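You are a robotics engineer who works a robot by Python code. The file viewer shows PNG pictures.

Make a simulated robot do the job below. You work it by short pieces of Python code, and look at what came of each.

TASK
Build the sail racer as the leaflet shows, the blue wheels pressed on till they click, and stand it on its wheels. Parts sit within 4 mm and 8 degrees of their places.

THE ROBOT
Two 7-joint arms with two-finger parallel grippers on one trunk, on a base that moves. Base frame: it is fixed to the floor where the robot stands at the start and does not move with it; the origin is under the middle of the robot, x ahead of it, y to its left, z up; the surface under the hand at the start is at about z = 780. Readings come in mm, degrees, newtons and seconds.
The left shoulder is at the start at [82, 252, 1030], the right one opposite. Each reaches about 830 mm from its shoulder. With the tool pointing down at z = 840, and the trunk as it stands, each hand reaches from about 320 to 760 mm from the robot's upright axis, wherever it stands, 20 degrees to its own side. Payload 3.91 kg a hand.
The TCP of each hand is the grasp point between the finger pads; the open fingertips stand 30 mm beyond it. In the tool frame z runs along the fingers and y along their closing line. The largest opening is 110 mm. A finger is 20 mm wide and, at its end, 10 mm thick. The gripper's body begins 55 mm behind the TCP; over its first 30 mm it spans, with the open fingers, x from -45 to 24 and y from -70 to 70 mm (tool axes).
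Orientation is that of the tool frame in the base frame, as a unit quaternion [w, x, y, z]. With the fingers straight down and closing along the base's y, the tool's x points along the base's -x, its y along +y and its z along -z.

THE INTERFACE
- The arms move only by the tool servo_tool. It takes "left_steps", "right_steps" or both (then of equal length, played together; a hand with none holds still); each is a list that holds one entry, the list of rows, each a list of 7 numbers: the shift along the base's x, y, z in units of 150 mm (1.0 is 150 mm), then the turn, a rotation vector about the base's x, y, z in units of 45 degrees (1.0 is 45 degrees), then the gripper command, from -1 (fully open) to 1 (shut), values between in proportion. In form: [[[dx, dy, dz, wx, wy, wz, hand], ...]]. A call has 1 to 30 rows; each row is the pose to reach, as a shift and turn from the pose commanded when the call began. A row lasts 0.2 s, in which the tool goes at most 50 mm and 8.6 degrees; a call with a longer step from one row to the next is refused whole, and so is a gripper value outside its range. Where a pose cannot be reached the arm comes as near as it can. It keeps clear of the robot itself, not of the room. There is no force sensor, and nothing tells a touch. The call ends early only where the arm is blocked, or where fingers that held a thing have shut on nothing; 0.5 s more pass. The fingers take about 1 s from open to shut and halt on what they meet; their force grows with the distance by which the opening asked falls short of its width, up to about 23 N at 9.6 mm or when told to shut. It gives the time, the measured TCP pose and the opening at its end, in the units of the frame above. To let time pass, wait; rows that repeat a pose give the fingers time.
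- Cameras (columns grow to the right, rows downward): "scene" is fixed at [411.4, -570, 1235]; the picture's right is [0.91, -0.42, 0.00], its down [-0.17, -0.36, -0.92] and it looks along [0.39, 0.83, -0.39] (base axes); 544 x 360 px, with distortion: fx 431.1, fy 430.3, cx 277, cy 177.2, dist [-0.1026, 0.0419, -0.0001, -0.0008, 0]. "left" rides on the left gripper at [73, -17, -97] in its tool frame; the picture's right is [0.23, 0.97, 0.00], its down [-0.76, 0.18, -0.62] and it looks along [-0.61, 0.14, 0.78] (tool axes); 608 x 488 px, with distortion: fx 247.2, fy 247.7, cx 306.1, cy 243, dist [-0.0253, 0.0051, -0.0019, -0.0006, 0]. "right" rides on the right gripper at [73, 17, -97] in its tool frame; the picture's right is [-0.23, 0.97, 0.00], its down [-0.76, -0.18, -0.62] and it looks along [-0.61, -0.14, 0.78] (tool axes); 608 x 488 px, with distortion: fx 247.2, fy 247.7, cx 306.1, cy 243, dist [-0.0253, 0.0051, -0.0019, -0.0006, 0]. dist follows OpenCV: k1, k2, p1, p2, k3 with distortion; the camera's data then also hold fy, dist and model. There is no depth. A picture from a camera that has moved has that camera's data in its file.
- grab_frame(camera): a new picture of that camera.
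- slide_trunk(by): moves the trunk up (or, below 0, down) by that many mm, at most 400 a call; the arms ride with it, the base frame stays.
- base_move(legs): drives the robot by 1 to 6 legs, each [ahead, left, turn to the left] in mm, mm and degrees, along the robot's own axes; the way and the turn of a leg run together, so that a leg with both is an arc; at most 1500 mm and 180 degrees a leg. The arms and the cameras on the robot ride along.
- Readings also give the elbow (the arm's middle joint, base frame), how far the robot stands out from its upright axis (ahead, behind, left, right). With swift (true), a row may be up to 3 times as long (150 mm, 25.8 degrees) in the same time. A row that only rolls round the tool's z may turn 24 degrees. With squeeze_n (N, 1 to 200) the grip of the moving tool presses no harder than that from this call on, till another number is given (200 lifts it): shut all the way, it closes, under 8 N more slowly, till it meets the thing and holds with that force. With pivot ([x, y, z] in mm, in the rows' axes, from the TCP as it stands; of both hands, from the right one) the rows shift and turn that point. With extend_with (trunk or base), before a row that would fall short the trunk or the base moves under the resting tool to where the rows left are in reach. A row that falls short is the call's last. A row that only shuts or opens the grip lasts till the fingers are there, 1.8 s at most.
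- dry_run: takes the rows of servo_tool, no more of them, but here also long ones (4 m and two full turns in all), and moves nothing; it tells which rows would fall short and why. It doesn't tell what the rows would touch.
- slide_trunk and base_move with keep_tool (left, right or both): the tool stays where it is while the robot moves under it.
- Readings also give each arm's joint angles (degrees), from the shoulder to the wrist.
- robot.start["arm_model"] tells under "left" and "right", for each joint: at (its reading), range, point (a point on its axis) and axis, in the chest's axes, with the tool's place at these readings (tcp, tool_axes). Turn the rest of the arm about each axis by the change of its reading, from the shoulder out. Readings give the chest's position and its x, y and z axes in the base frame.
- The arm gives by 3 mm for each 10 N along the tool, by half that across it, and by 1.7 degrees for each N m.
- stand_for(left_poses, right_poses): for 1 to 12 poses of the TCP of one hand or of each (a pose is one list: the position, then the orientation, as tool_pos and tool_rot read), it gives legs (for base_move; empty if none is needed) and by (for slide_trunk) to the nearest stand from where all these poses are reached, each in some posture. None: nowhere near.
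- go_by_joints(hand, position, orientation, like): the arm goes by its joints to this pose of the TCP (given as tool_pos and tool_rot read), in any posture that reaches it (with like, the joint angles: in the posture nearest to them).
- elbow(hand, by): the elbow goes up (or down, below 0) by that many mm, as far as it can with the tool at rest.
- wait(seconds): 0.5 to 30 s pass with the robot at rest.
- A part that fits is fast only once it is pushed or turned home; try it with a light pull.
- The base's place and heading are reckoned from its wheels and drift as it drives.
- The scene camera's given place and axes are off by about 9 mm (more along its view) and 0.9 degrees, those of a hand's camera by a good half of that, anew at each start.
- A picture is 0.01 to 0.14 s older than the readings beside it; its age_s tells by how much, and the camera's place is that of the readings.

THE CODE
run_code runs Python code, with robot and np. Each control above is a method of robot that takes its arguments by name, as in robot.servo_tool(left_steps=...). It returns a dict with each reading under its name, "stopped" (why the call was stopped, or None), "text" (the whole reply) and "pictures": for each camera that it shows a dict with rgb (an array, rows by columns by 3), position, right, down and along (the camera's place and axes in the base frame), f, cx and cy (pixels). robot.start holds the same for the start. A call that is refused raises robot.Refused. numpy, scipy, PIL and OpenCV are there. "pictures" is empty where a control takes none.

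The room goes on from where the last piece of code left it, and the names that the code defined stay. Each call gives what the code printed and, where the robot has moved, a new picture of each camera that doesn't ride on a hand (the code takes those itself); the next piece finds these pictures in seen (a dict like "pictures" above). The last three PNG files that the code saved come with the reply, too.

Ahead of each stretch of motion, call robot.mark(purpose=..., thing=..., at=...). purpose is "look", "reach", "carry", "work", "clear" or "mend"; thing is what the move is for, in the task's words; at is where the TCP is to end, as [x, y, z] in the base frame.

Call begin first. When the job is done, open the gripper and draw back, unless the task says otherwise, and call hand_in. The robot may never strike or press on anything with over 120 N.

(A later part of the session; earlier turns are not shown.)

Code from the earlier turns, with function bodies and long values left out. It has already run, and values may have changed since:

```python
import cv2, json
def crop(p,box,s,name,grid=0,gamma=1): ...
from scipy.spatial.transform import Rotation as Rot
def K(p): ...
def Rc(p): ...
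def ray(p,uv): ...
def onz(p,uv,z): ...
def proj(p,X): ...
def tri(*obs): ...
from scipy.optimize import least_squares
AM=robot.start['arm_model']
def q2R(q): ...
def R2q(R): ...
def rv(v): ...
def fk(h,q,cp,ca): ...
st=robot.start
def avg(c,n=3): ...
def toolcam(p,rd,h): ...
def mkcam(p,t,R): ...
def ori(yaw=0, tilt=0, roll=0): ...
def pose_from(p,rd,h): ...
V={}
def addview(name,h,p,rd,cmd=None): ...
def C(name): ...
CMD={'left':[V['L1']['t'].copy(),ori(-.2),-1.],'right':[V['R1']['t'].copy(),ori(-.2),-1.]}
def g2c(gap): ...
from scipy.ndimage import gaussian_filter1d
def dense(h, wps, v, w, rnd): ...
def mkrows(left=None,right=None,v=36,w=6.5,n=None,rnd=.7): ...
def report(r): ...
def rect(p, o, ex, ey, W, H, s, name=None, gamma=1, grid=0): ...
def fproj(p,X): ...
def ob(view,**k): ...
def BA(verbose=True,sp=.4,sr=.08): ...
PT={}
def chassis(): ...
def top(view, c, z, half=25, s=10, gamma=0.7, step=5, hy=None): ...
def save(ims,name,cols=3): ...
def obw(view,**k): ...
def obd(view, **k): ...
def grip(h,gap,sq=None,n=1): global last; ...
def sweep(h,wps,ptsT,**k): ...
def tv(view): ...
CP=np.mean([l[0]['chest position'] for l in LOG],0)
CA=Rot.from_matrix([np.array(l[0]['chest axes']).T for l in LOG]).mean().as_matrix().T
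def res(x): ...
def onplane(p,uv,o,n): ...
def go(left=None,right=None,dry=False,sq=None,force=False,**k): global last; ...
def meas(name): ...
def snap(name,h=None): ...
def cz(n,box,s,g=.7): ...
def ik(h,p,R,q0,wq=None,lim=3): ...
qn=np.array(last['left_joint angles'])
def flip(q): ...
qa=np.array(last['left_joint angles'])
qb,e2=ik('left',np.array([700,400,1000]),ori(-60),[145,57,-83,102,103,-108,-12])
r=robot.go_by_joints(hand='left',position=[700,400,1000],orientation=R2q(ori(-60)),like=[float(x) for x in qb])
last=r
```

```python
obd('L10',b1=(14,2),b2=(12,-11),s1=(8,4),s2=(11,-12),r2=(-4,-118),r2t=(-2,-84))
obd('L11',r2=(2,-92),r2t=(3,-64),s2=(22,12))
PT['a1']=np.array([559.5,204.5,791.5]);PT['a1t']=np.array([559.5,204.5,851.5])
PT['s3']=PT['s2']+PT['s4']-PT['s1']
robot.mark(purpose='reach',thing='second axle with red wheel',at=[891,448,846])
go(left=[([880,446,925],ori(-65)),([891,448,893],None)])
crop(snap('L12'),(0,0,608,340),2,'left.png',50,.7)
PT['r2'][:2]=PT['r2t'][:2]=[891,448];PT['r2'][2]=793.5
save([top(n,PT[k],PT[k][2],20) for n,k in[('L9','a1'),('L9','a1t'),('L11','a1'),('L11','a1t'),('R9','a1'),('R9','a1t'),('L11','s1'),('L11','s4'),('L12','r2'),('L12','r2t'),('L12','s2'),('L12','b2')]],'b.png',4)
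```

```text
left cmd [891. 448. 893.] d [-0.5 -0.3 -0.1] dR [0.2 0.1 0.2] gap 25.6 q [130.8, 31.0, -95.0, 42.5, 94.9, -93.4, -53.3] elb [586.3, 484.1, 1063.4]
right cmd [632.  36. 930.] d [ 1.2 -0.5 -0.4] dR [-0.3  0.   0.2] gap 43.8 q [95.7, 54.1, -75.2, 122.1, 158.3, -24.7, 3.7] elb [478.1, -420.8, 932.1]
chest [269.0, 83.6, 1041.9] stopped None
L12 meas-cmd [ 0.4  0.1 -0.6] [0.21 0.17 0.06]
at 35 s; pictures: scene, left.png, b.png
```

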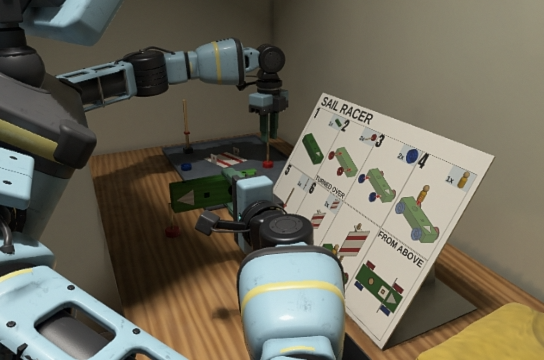

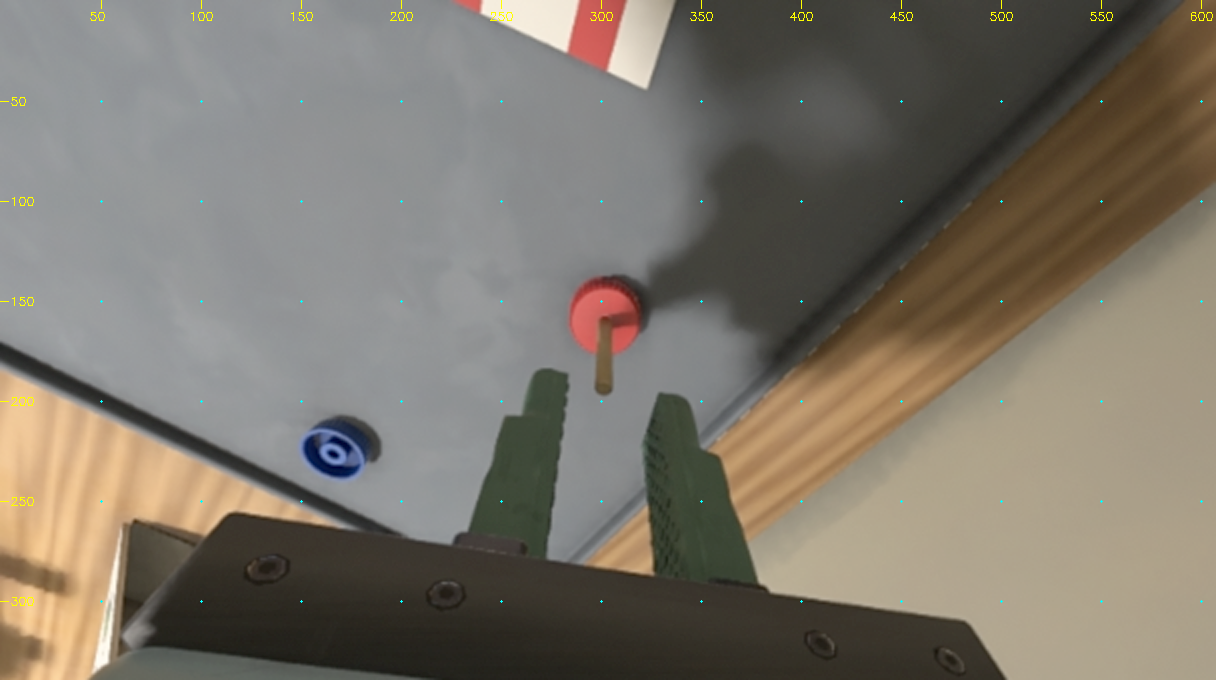

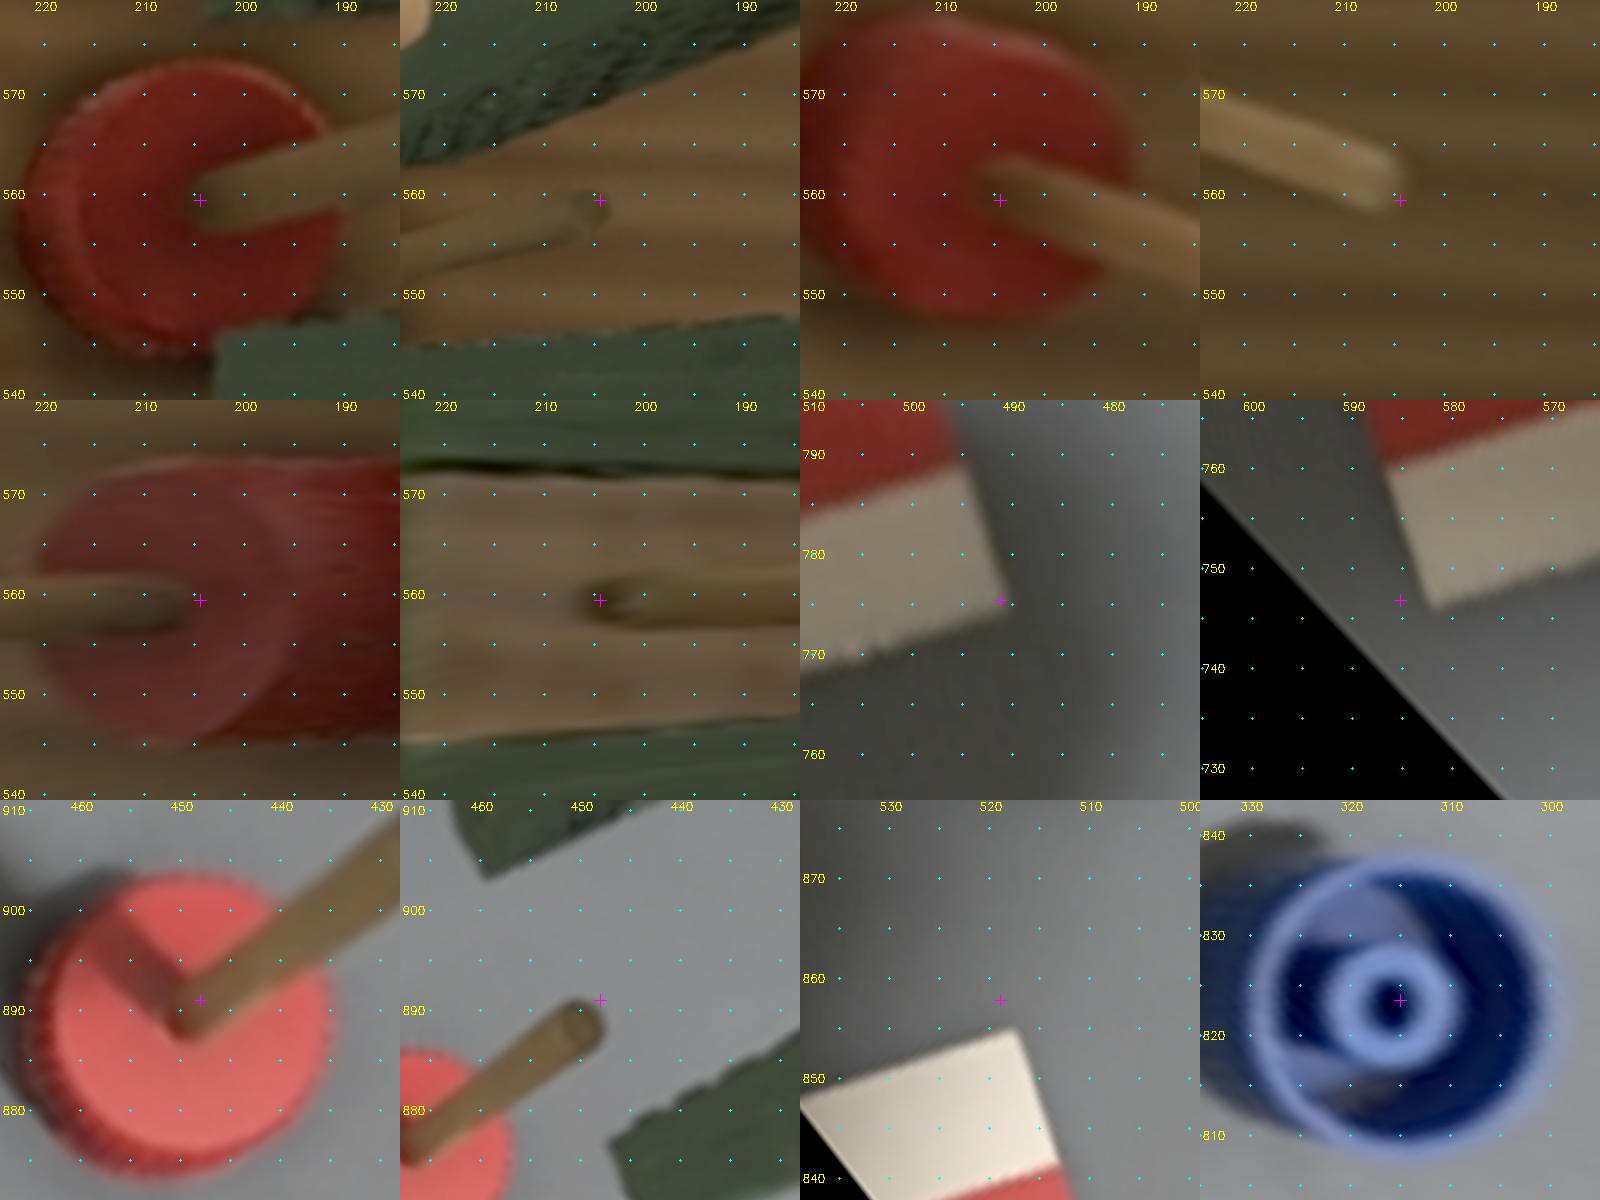

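```python
obd('L9',a1=(13,1),a1t=(-9,12));obd('L11',a1=(0,-15),a1t=(-14,-22),s1=(13,6),s4=(31,11));obd('R9',a1=(-37,2),a1t=(-2,1))
obd('L12',r2=(-8,12),r2t=(-16,25),s2=(15,26),b2=(-8,6))
BA(sp=1.2,sr=.2)
```

```text
left fing [-0.2  0.1  0.8 -0.6 -0.9  0.5 -0.8  0.4]
right fing [-0.3 -0.1  0.5 -0.7  0.5 -0.1 -0.6  0.9]
L0 rms 0.16 pv [ 3.31  1.06  1.27  0.06 -0.05  0.  ] []
L1 rms 0.27 pv [-0.01  0.82 -0.39  0.11 -0.02 -0.02] []
L10 rms 0.16 pv [ 0.65 -0.93  1.03 -0.3  -0.23  0.04] []
L11 rms 0.22 pv [ 0.54  0.57  0.24 -0.16 -0.05  0.02] []
L12 rms 0.08 pv [ 0.83 -0.12 -0.55  0.21  0.1  -0.04] []
L2 rms 0.29 pv [-0.29  0.54 -0.46  0.03  0.07  0.07] [('r2', array([-0.2,  1. ]))]
L3 rms 0.12 pv [-0.59 -0.8   0.45 -0.06  0.09 -0.06] []
L4 rms 0.22 pv [-0.93 -0.44  0.35  0.17  0.07 -0.1 ] []
L9 rms 0.14 pv [-0.21  0.32 -0.63 -0.04 -0.05  0.09] []
R0 rms 0.18 pv [ 3.63  0.86  0.77  0.02 -0.03  0.07] []
R1 rms 0.17 pv [-0.13  0.12 -0.16  0.03  0.02 -0.11] []
R2 rms 0.13 pv [ 0.29 -0.37  0.36  0.03 -0.11  0.05] []
R3 rms 0.1 pv [-0.64  0.56  0.35  0.06 -0.    0.04] []
R9 rms 0.04 pv [ 0.47 -0.3  -0.56 -0.13  0.1   0.02] []
cam [ 1.03  1.35 -4.32 -0.35  0.07  0.53 -6.62 -5.97  7.41  0.03 -0.06 -0.17] 
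sd  [0.36 0.34 0.39 0.09 0.11 0.09 0.41 0.42 0.34 0.14 0.15 0.1 ] 
off [-0.14 -0.41  0.41 -0.07  0.03  0.13  0.15  0.31  0.23 -0.03 -0.06  0.1   9.36]
rearR [601.95  33.08 802.26]
rearL [644.47  41.43 801.97]
frontR [ 631.51 -112.85  802.7 ]
frontL [ 673.06 -104.43  803.15]
sq [641.24 -55.32 803.37]
round [632.36 -10.26 802.22]
tip [ 650.68 -104.15  804.57]
tR [631.54 -79.08 803.77]
tL [659.21 -73.73 803.97]
r1 [705.28 344.27 792.15]
b1 [677.21 526.63 793.94]
r1t [704.13 344.12 853.82]
s1 [774.27 490.36 784.17]
s2 [855.26 516.96 784.38]
s4 [744.96 582.59 783.41]
b2 [822.73 314.26 793.64]
r2 [889.66 448.56 794.84]
r2t [889.18 448.62 853.52]
a1 [559.67 204.54 792.81]
a1t [559.47 204.89 850.64]
at 35 s; pictures: none, as the robot has not moved
```

```python
robot.mark(purpose='reach',thing='second axle with red wheel',at=[889,449,846])
go(left=[([888.9,449,846],None,20)],v=25)
snap('L13')
grip('left',0,sq=10)
snap('L14')
assert 3.5<last['left_finger_gap']<7
robot.mark(purpose='carry',thing='second axle with red wheel',at=[663.6,205,844])
go(left=[([886,447,885],None),([663.6,205,878],ori(-90)),([663.6,205,848],None,None,16)])
snap('L15');snap('R15')
crop(C('L15'),(0,0,608,340),2,'left.png',50,.7)
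save([cz(n,(260,150,350,260),5) for n in('L13','L14','L15')],'a.png');crop(C('R15'),(90,40,300,280),4,'b.png',10,.6)
```

```text
left cmd [888.9 449.  846. ] d [1.1 1.  0.3] dR [ 0.  -0.2  0.2] gap 19.8 q [126.3, 32.7, -94.1, 45.6, 93.3, -88.9, -52.0] elb [582.2, 487.7, 1036.3]
right cmd [632.  36. 930.] d [ 1.3 -0.6 -0.5] dR [-0.3  0.   0.2] gap 43.8 q [95.6, 54.1, -75.2, 122.1, 158.3, -24.7, 3.7] elb [478.1, -420.8, 932.1]
chest [269.0, 83.6, 1042.0] stopped None
L13 meas-cmd [0.9 0.3 0.7] [ 0.02 -0.24  0.03]
left cmd [888.9 449.  846. ] d [1.1 0.1 1. ] dR [0.1 0.1 0. ] gap 5.6 q [126.2, 32.1, -94.1, 44.5, 93.3, -89.3, -52.5] elb [585.2, 484.9, 1038.1]
right cmd [632.  36. 930.] d [ 1.2 -0.5 -0.4] dR [-0.3  0.   0.2] gap 43.8 q [95.6, 54.1, -75.2, 122.1, 158.3, -24.7, 3.7] elb [478.1, -420.8, 932.1]
chest [268.9, 83.7, 1041.9] stopped None
L14 meas-cmd [ 1.6 -0.4  0.4] [ 0.12  0.12 -0.07]
left cmd [663.6 205.  848. ] d [-0.1 -0.6  0.2] dR [ 0.1 -0.2 -0.2] gap 5.6 q [130.0, 34.8, -95.0, 114.3, 93.5, -86.6, -10.8] elb [576.1, 501.8, 1056.6]
right cmd [632.  36. 930.] d [ 1.2 -0.5 -0.4] dR [-0.3  0.   0.2] gap 43.8 q [95.9, 54.1, -75.2, 122.2, 158.3, -24.6, 3.9] elb [478.5, -424.4, 930.7]
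chest [269.6, 83.4, 1040.5] stopped None
L15 meas-cmd [-0.3 -0.7  1.2] [ 0.13 -0.24 -0.19]
R15 meas-cmd [0.8 0.1 0.5] [-0.16  0.08  0.12]
at 42 s; pictures: scene, left.png, a.png, b.png
```

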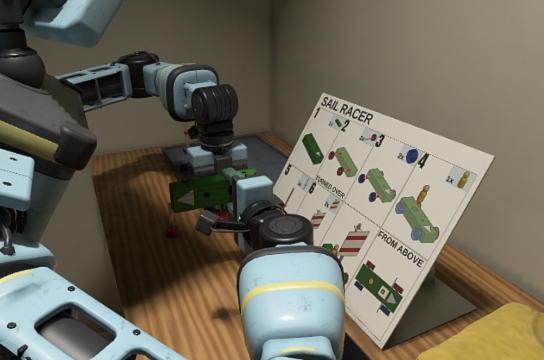

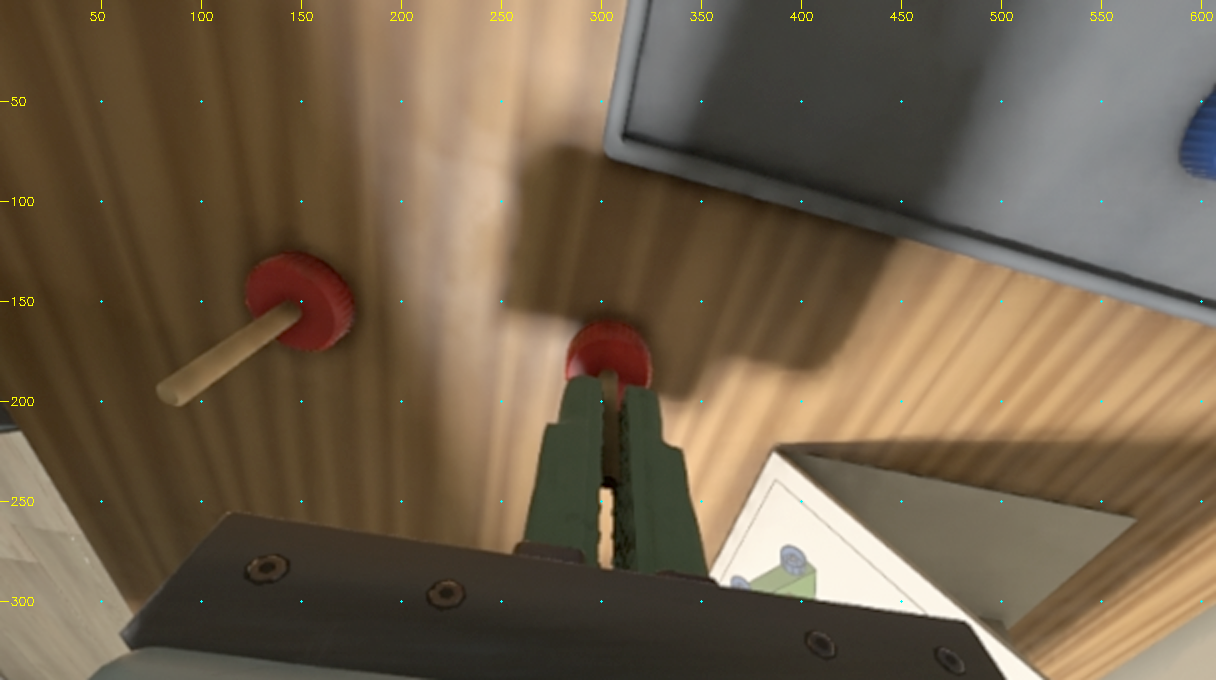

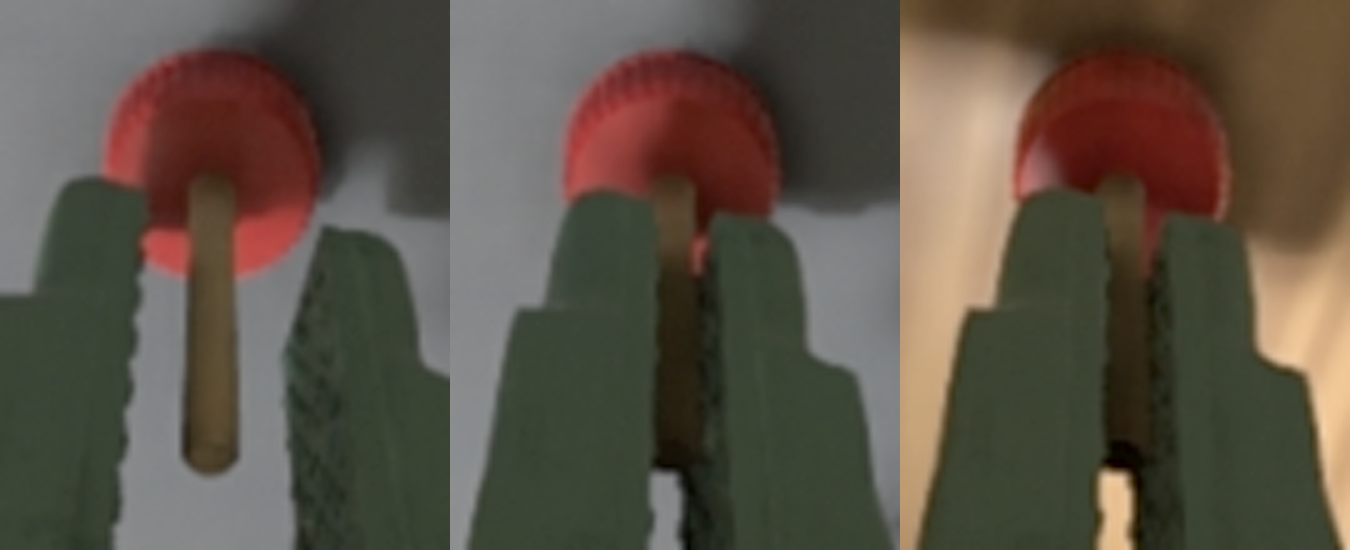

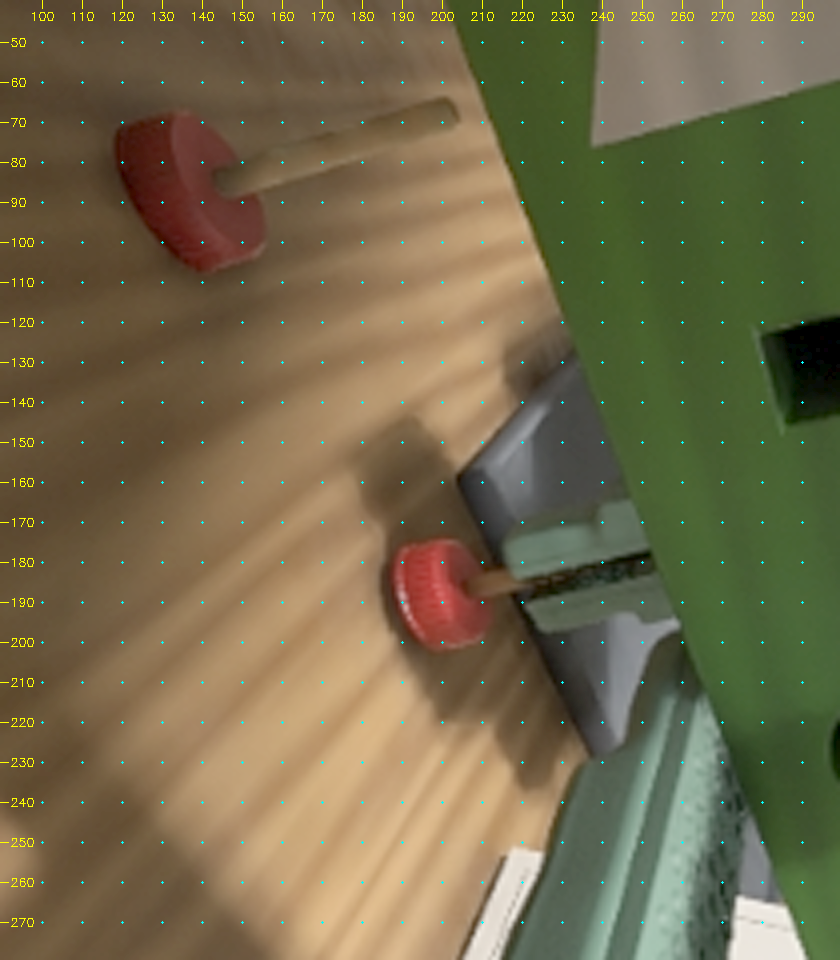

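```python
from scipy.ndimage import map_coordinates
from scipy.spatial import ConvexHull
def samp(rgb,uv): return np.stack([map_coordinates(rgb[...,k].astype(float),[uv[...,1],uv[...,0]],order=1,mode='nearest') for k in range(3)],-1)
def edges(p,uv,nrm,inside=None,rng=3,thr=6,outside=None):
    # sub-pixel edge along nrm (outward) near uv; inside(rgb)->bool tests colour just inside
    ts=np.arange(-rng,rng+.01,.1);S_=samp(p['rgb'],uv[:,None]+ts[None,:,None]*nrm[:,None])
    g=np.linalg.norm(gaussian_filter1d(S_,5,axis=1,order=1,mode='nearest'),axis=2)*10
    k=g.argmax(1);e=uv+ts[k][:,None]*nrm;ok=(g.max(1)>thr)&(k>6)&(k<len(ts)-7)
    if inside: ok&=inside(samp(p['rgb'],e-1.7*nrm))&~inside(samp(p['rgb'],e+1.7*nrm))
    if outside: ok&=outside(samp(p['rgb'],e+2*nrm))
    return e,ok
isred=lambda c:(c[...,0]>1.9*c[...,1])&(c[...,1]<1.5*c[...,2]+4)
isblue=lambda c:(c[...,2]>1.45*c[...,0]+3)
notfinger=lambda c:~((c[...,1]>c[...,0]*1.08)&(c[...,1]>c[...,2]*1.05))
def hullpts(uv,step=1.5):
    h=uv[ConvexHull(uv).vertices];h=np.r_[h,h[:1]];d=np.diff(h,axis=0);L=np.linalg.norm(d,axis=1);s=np.r_[0,np.cumsum(L)];t=np.arange(0,s[-1],step)
    i=np.searchsorted(s,t,'right')-1;P_=h[i]+d[i]*((t-s[i])/L[i])[:,None];n=np.c_[d[i,1],-d[i,0]]/L[i,None];return P_,n
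ang=np.linspace(0,2*np.pi,90,endpoint=False)
def cyl(c,r,h): # c: top centre
    ring=np.c_[r*np.cos(ang),r*np.sin(ang),0*ang]+c;return np.r_[ring,ring-[0,0,h]] if h else ring
def fitsil(cams,model,x0,inside=None,outside=None,rng=3,it=4,show=None,thr=6,sel=None):
    x=np.array(x0,float)
    for k in range(it):
        E=[]
        for p in cams:
            P_,n=hullpts(fproj(p,model(x)));e,ok=edges(p,P_,n,inside,rng if k<2 else 2,thr,outside)
            if sel: ok&=sel(p,P_,n)
            E.append((e[ok],n[ok]))
        def res(x): return np.concatenate([(e*n).sum(1)-(fproj(p,model(x))@n.T).max(0) for p,(e,n) in zip(cams,E)]+[1e-3*(x-x0)])
        s=least_squares(res,x,loss='cauchy',f_scale=.3);x=s.x
    if show is not None:
        for p,(e,n) in zip(cams,E):
            P_,_=hullpts(fproj(p,model(x)),.7);lo=np.maximum(P_.min(0)-8,0).astype(int);hi=(P_.max(0)+9).astype(int);sc=max(2,int(420/max(hi-lo)))
            im=np.ascontiguousarray((255*(cv2.resize(p['rgb'][lo[1]:hi[1],lo[0]:hi[0]],None,fx=sc,fy=sc,interpolation=cv2.INTER_CUBIC)/255.)**.65).astype(np.uint8))
            for q in P_: cv2.circle(im,tuple(int(a) for a in (q-lo+.5)*sc),0,(255,255,255),-1)
            for q in e: cv2.circle(im,tuple(int(a) for a in (q-lo+.5)*sc),1,(0,255,255),-1)
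            show.append(im)
    return x,[len(e) for e,_ in E],np.median(np.abs(s.fun)).round(2)
sh=[]
w1=fitsil([C('L15'),C('R15')],lambda x:cyl(x[:3],x[3],x[4]),[559.6,204.7,792,14,12],isred,notfinger,show=sh);print(w1)
w2=fitsil([C('L15'),C('R15')],lambda x:cyl(x[:3],x[3],x[4]),[663.4,205,797,14,12],isred,notfinger,show=sh);print(w2)
print('L only',fitsil([C('L15')],lambda x:cyl(np.r_[x[:2],792],x[2],12),[559.6,204.7,14],isred,notfinger),fitsil([C('L15')],lambda x:cyl(np.r_[x[:2],796.8],x[2],12),[663.4,205,14],isred,notfinger))
print('L9',fitsil([C('L9')],lambda x:cyl(np.r_[x[:2],792],x[2],12),[559.6,204.7,14],isred,notfinger),fitsil([C('L9'),C('L15'),C('L11')],lambda x:cyl(x[:3],x[3],12),[559.6,204.7,792,14],isred,notfinger))
print('shaft',fitsil([C('L15'),C('R15')],lambda x:cyl(x[:3],x[3],58),[559.6,204.7,850,2.7],show=sh))
print(V['L15']['t'],V['L9']['t'])
save(sh,'a.png')
```

```text
(array([560.71, 204.99, 792.96,  13.82,  12.62]), [79, 53], np.float64(0.43))
(array([663.4 , 206.51, 800.21,  14.54,   9.55]), [43, 33], np.float64(0.17))
L only (array([560.9 , 204.59,  14.17]), [83], np.float64(0.33)) (array([664.02, 204.01,  14.97]), [39], np.float64(0.17))
L9 (array([560.27, 204.52,  13.83]), [55], np.float64(0.3)) (array([560.05, 204.05, 790.7 ,  14.28]), [61, 83, 39], np.float64(0.37))
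shaft (array([559.36, 203.14, 847.34,   3.1 ]), [122, 69], np.float64(0.11))
[663.3  204.3  849.19] [559.65 204.92 843.58]
at 42 s; pictures: a.png
```

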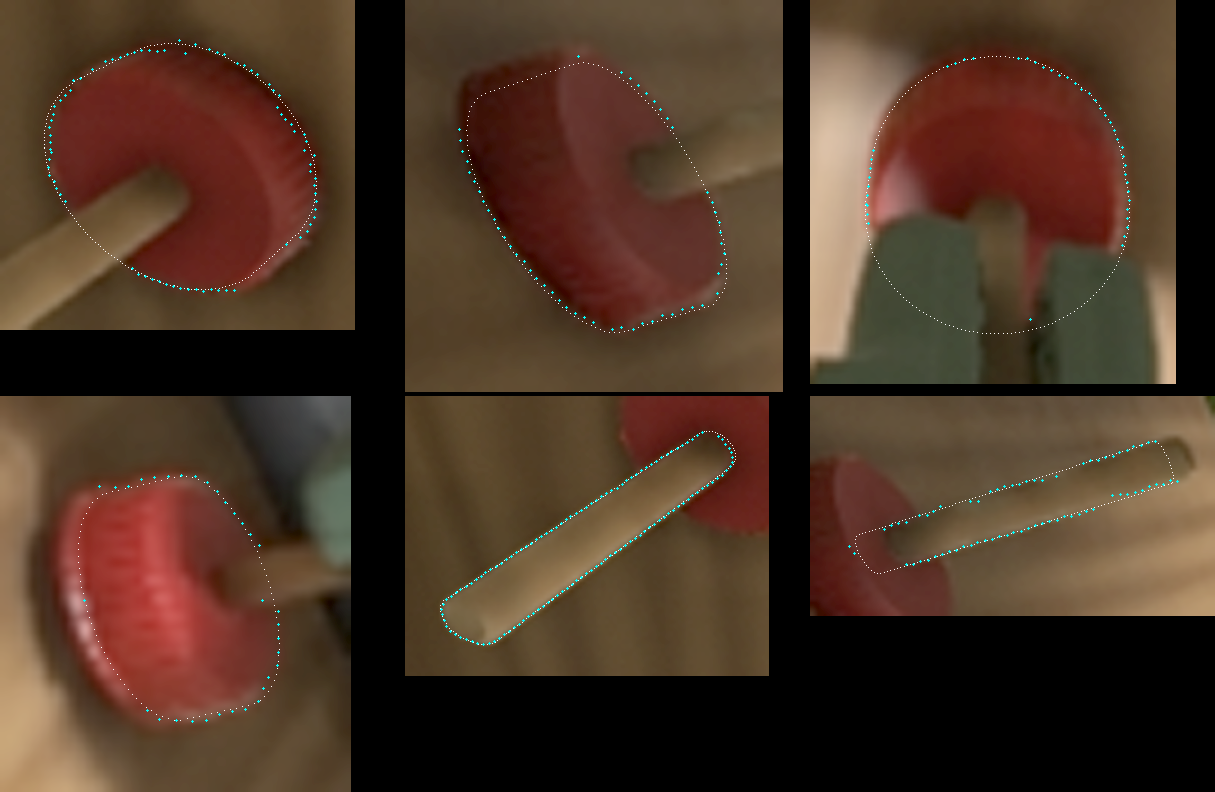

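```python
def shaft(x,y,zb,r,Ln,ch=1.2): return np.r_[cyl(np.array([x,y,zb+Ln-ch]),r,Ln-ch),cyl(np.array([x,y,zb+Ln]),r-ch,0)]
sh=[]
for n,c,zb in[('L15',(560,204.5),792),('L9',(560,204.5),792),('L11',(560,204.5),792),('L5',(704.5,344),794),('L4',(704.5,344),794),('L13',(889,449),794),('L12',(889,449),794)]:
    print(n,fitsil([C(n)],lambda x:shaft(x[0],x[1],zb,x[2],x[3]),[*c,3,59],show=sh),V[n]['t'])
print('R',fitsil([C('R15')],lambda x:shaft(x[0],204.7,x[1],x[2],x[3]),[559.6,793,3,59],show=sh))
print('R2',fitsil([C('R15')],lambda x:shaft(x[0],205.5,798,x[1],59),[663.5,3],show=sh,sel=lambda p,P,n:(P[:,0]>208)&(P[:,0]<218),rng=2))
print('L2',fitsil([C('L15')],lambda x:shaft(x[0],x[1],796.8,3,59),[663.5,205],show=sh,sel=lambda p,P,n:(P[:,1]<188)|((P[:,0]>305)&(P[:,1]<200))|((P[:,1]>242)&(abs(P[:,0]-303)<2.5)),rng=2))
save(sh,'a.png',4)
```

```text
L15 (array([560.22, 203.87,   3.08,  57.48]), [121], np.float64(0.1)) [663.3  204.3  849.19]
L9 (array([559.75, 203.92,   3.08,  57.13]), [63], np.float64(0.1)) [559.65 204.92 843.58]
L11 (array([558.94, 203.83,   3.21,  57.32]), [58], np.float64(0.08)) [ 700.41  400.16 1000.65]
L5 (array([706.49, 346.06,   2.89,  58.6 ]), [88], np.float64(0.12)) [704.96 344.59 846.41]
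L4 (array([704.73, 344.09,   2.9 ,  58.44]), [60], np.float64(0.17)) [703.94 344.46 893.76]
L13 (array([889.09, 449.12,   2.98,  58.4 ]), [84], np.float64(0.11)) [889.83 449.28 846.68]
L12 (array([889.63, 448.3 ,   2.85,  58.19]), [58], np.float64(0.1)) [891.69 447.47 892.86]
R (array([559.33, 793.92,   3.06,  57.76]), [81], np.float64(0.17))
R2 (array([662.81,   2.98]), [11], np.float64(0.06))
L2 (array([663.84, 204.83]), [19], np.float64(0.23))
at 42 s; pictures: a.png
```

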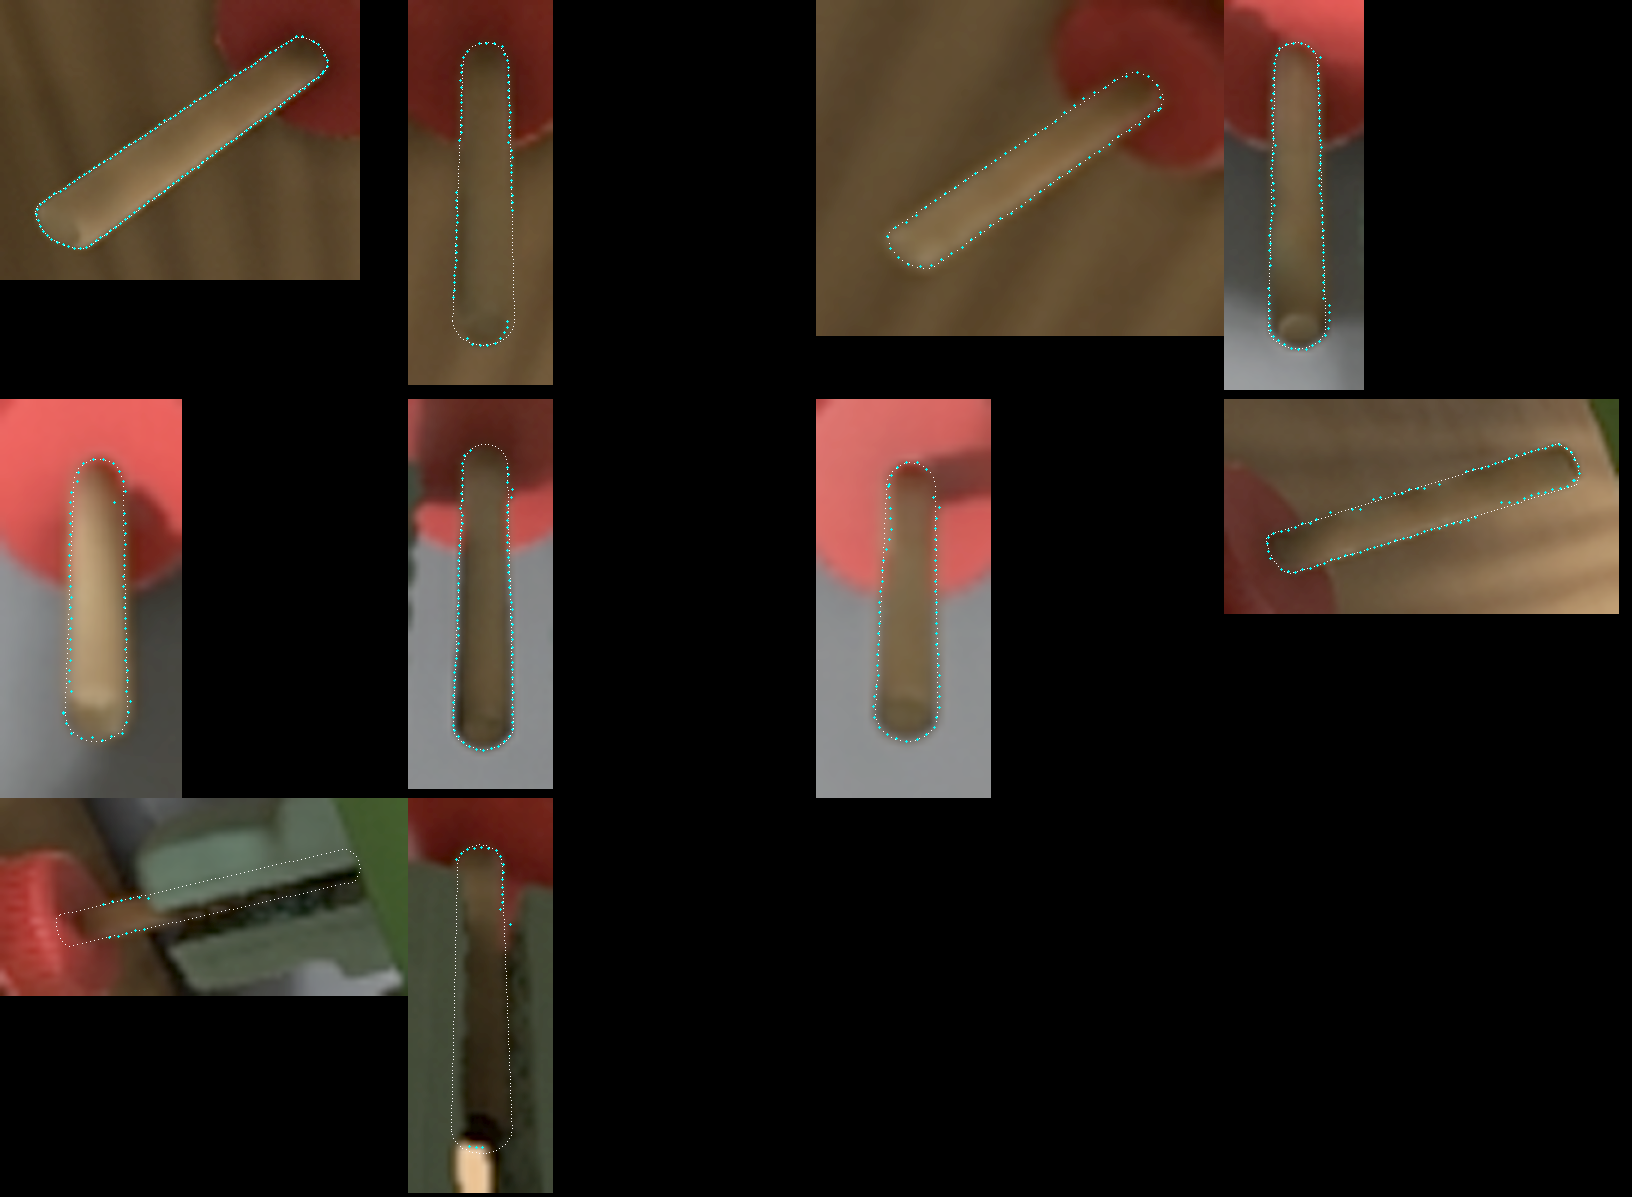

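```python
go(left=[([664.2,204.3,842.7],None)],v=5)
snap('L16');snap('R16')
def spacing(Ln,Rn,held):
    sh=[]
    a=fitsil([C(Ln)],lambda x:shaft(x[0],x[1],792.3,x[2],x[3]),[560,204.3,3,58],show=sh)
    b=fitsil([C(Ln)],lambda x:shaft(x[0],x[1],792.3,3,57.6),[664,204.3],show=sh,sel=(lambda p,P,n:(P[:,1]<188)|((P[:,0]>305)&(P[:,1]<200))|((P[:,1]>242)&(abs(P[:,0]-303)<2.5))) if held else None,rng=2)
    c=fitsil([C(Rn)],lambda x:shaft(x[0],204.7,x[1],x[2],x[3]),[559.6,793,3,59],show=sh)
    d=fitsil([C(Rn)],lambda x:shaft(x[0],204.7+b[0][1]-a[0][1],793,x[1],58),[663.5,3],show=sh,sel=lambda p,P,n:(P[:,0]>206)&(P[:,0]<(214 if held else 250)),rng=2)
    print(a,b,c,d,b[0][0]-a[0][0],d[0][0]-c[0][0]);save(sh,'a.png',4)
spacing('L16','R16',1)
```

```text
left cmd [664.2 204.3 842.7] d [-0.4 -0.3  0. ] dR [ 0.1 -0.2 -0.2] gap 5.6 q [129.3, 34.7, -95.4, 114.1, 92.7, -86.1, -10.8] elb [575.1, 499.7, 1053.0]
right cmd [632.  36. 930.] d [ 1.2 -0.4 -0.4] dR [-0.3  0.   0.2] gap 43.8 q [95.9, 54.1, -75.2, 122.2, 158.3, -24.6, 3.9] elb [478.5, -424.4, 930.7]
chest [269.6, 83.4, 1040.5] stopped None
L16 meas-cmd [-0.1 -0.   0.7] [ 0.1 -0.2 -0.2]
R16 meas-cmd [0.8 0.1 0.5] [-0.17  0.08  0.12]
(array([559.86, 203.79,   3.07,  57.66]), [133], np.float64(0.09)) (array([664.43, 205.46]), [20], np.float64(0.22)) (array([559.39, 793.95,   3.05,  57.77]), [78], np.float64(0.11)) (array([664.06,   3.24]), [11], np.float64(0.11)) 104.57552845444502 104.67265762568832
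at 43 s; pictures: scene, a.png
```

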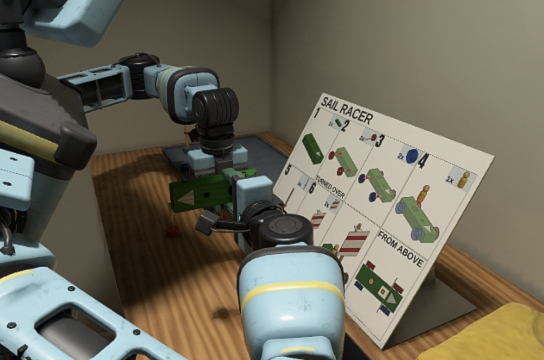

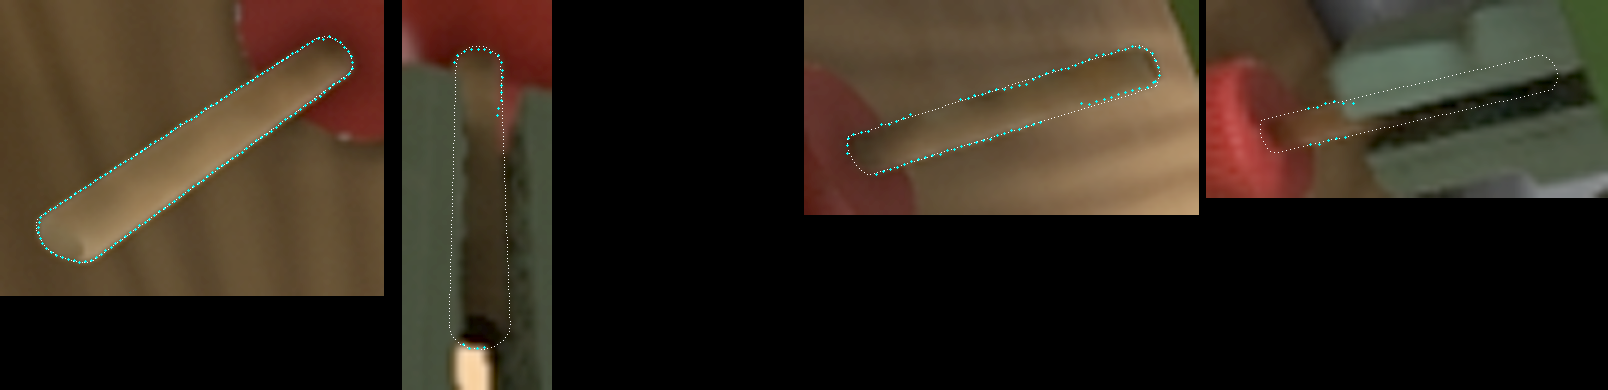

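```python
robot.mark(purpose='clear',thing='second axle with red wheel',at=[664,204,843])
grip('left',40)
snap('L17');snap('R17');spacing('L17','R17',0)
# chassis in the right hand
def trect(n,o,ex,ey,W,H,s,g=.6,step=5):
    im=np.ascontiguousarray(rect(C(n) if isinstance(n,str) else n,o,ex,ey,W,H,s,gamma=g))
    for a in range(0,W,step):
        for b in range(0,H,step):
            cv2.circle(im,(int(a*s),int(b*s)),1,(0,255,255),-1)
            if a==0 and b%(2*step)==0: cv2.putText(im,str(b),(2,int(b*s)+4),0,.38,(255,255,0),1)
        if a%(2*step)==0: cv2.putText(im,str(a),(int(a*s)-8,10),0,.38,(255,255,0),1)
    return im
save([trect('R17',[550,48.3,960],[1,0,0],[0,0,-1],145,60,8)],'b.png')
wl=[([664,204,895],None),([615,150,1010],ori(-30)),([602,59.3,1010],ori(0)),([602,59.3,948],None)]
go(left=wl,dry=True)
print(sweep('left',wl,[[x,y,z] for x,y,z in[(10,40,30),(-10,40,30),(10,-40,30),(-10,-40,30)]]).round())
print(sweep('left',wl,[[x,y,-55] for x in(-45,24) for y in(-70,70)]).round())
```

```text
left cmd [664.2 204.3 842.7] d [-0.4 -0.3  0. ] dR [ 0.1 -0.2 -0.2] gap 40.6 q [129.3, 34.8, -95.4, 114.1, 92.7, -86.1, -10.8] elb [575.1, 499.7, 1053.0]
right cmd [632.  36. 930.] d [ 1.2 -0.5 -0.4] dR [-0.3  0.   0.2] gap 43.8 q [95.9, 54.1, -75.2, 122.2, 158.3, -24.6, 3.9] elb [478.5, -424.4, 930.7]
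chest [269.6, 83.4, 1040.5] stopped None
L17 meas-cmd [0.  0.2 0.7] [ 0.09 -0.2  -0.16]
R17 meas-cmd [0.8 0.1 0.5] [-0.16  0.08  0.12]
(array([559.89, 203.91,   3.08,  57.71]), [130], np.float64(0.1)) (array([664.46, 205.63]), [90], np.float64(0.2)) (array([559.32, 793.97,   3.05,  57.73]), [78], np.float64(0.12)) (array([664.11,   2.98]), [60], np.float64(0.1)) 104.56692634341346 104.78360913244614
20 rows every row is in reach
[[624. 194. 822. 704. 214. 822.]
 [624. 194. 845. 704. 214. 845.]
 [621. 189. 869. 702. 213. 869.]
 [616. 180. 882. 698. 212. 882.]
 [610. 170. 894. 693. 210. 894.]
 [606. 161. 906. 688. 209. 906.]
 [601. 152. 918. 682. 207. 918.]
 [598. 143. 929. 675. 204. 929.]
 [594. 135. 941. 669. 202. 941.]
 [592. 127. 953. 662. 198. 953.]
 [589. 119. 965. 654. 195. 965.]
 [587. 111. 975. 646. 189. 975.]
 [587.  96. 980. 640. 177. 980.]
 [588.  77. 980. 633. 159. 980.]
 [589.  59. 980. 627. 141. 980.]
 [590.  40. 980. 620. 122. 980.]
 [591.  26. 974. 614. 106. 974.]
 [592.  20. 952. 612. 100. 952.]
 [592.  19. 927. 612.  99. 927.]
 [592.  19. 918. 612.  99. 918.]]
[[ 594.  159.  907.  734.  228.  907.]
 [ 594.  158.  930.  734.  228.  930.]
 [ 590.  152.  954.  734.  229.  954.]
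 [ 584.  141.  967.  733.  231.  967.]
 [ 578.  129.  979.  731.  232.  979.]
 [ 573.  117.  991.  728.  233.  991.]
 [ 568.  107. 1003.  724.  233. 1003.]
 [ 565.   98. 1014.  720.  232. 1014.]
 [ 562.   89. 1026.  714.  231. 1026.]
 [ 561.   81. 1038.  708.  230. 1038.]
 [ 560.   74. 1050.  700.  227. 1050.]
 [ 560.   67. 1060.  692.  222. 1060.]
 [ 561.   54. 1065.  684.  210. 1065.]
 [ 564.   37. 1065.  676.  192. 1065.]
 [ 568.   21. 1065.  668.  173. 1065.]
 [ 573.    6. 1065.  659.  154. 1065.]
 [ 576.   -6. 1059.  651.  137. 1059.]
 [ 578.  -11. 1037.  647.  130. 1037.]
 [ 578.  -11. 1012.  647.  129. 1012.]
 [ 578.  -11. 1003.  647.  129. 1003.]]
at 43 s; pictures: scene, a.png, b.png
```

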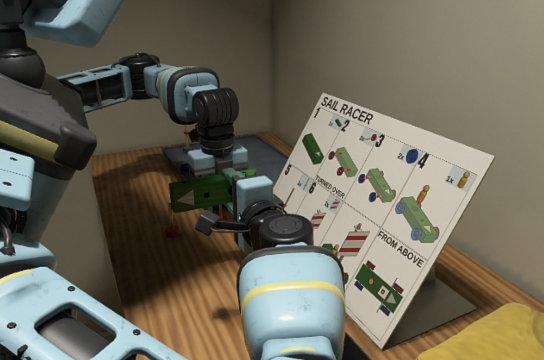

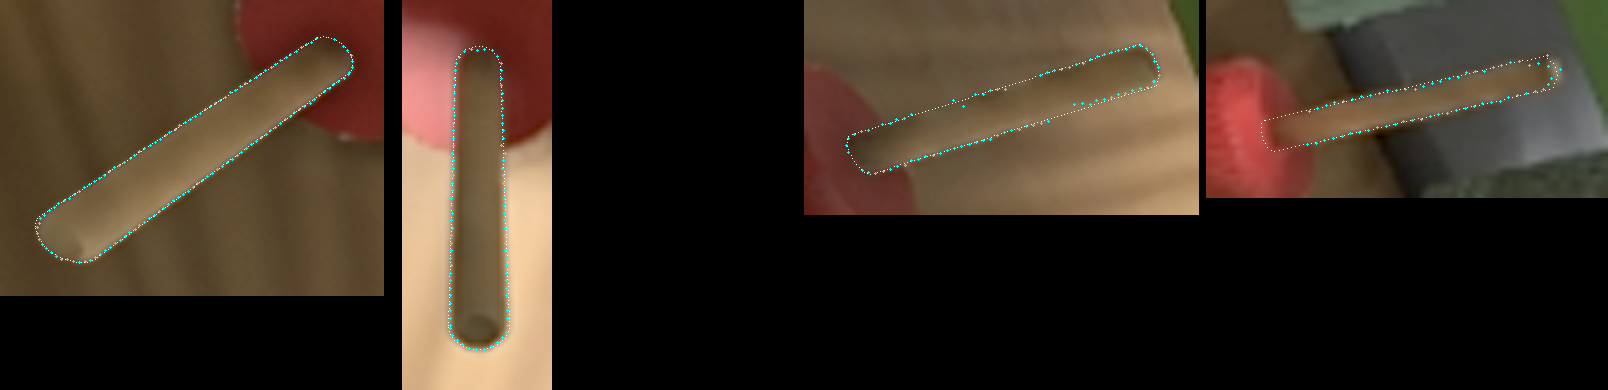

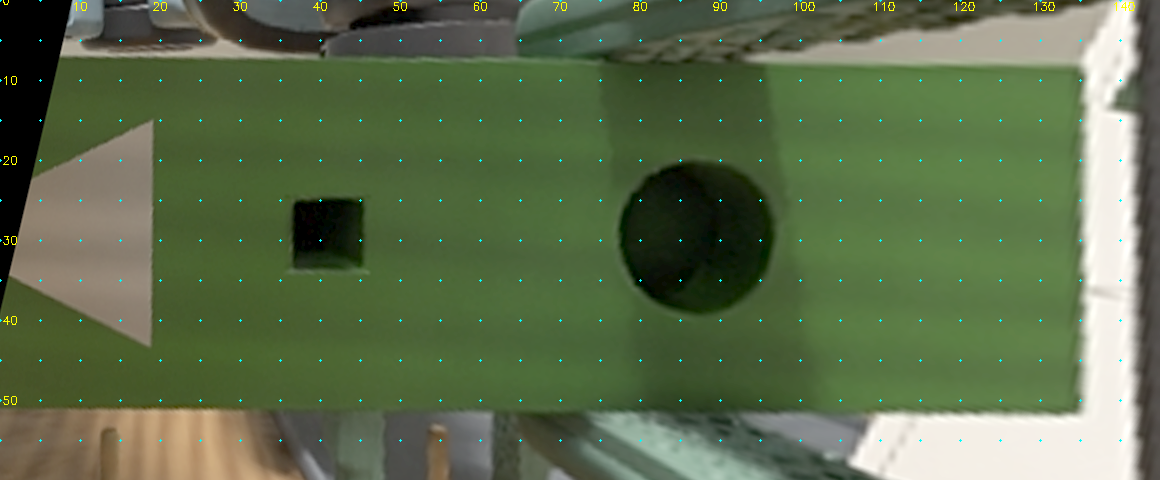

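```python
robot.mark(purpose='reach',thing='green chassis',at=[602,60,952])
go(left=[([664,204,895],None),([620,130,1005],ori(-25)),([602,60,1005],ori(0))],w=7.5)
crop(snap('L18'),(0,0,608,340),2,'left.png',50,.7);crop(snap('R18'),(0,0,608,340),2,'right.png',50,.7)
save([trect('L18',[525,85,952.5],[1,0,0],[0,-1,0],170,50,8)],'b.png')
```

```text
left cmd [ 602.   60. 1005.] d [-1.5 -0.4 -0.9] dR [ 0.3  0.2 -0.1] gap 40.6 q [152.9, 10.7, -91.4, 101.9, 118.7, -88.4, 90.5] elb [578.9, 367.4, 1188.7]
right cmd [632.  36. 930.] d [ 1.2 -0.5 -0.4] dR [-0.3  0.   0.2] gap 43.8 q [95.9, 54.1, -75.5, 122.1, 158.7, -24.6, 3.4] elb [476.9, -422.6, 931.1]
chest [269.2, 83.5, 1040.7] stopped None
L18 meas-cmd [-0.7 -0.3 -0.5] [ 0.22  0.21 -0.16]
R18 meas-cmd [ 0.8  0.1 -0.1] [-0.17  0.12  0.12]
at 47 s; pictures: scene, left.png, right.png, b.png
```

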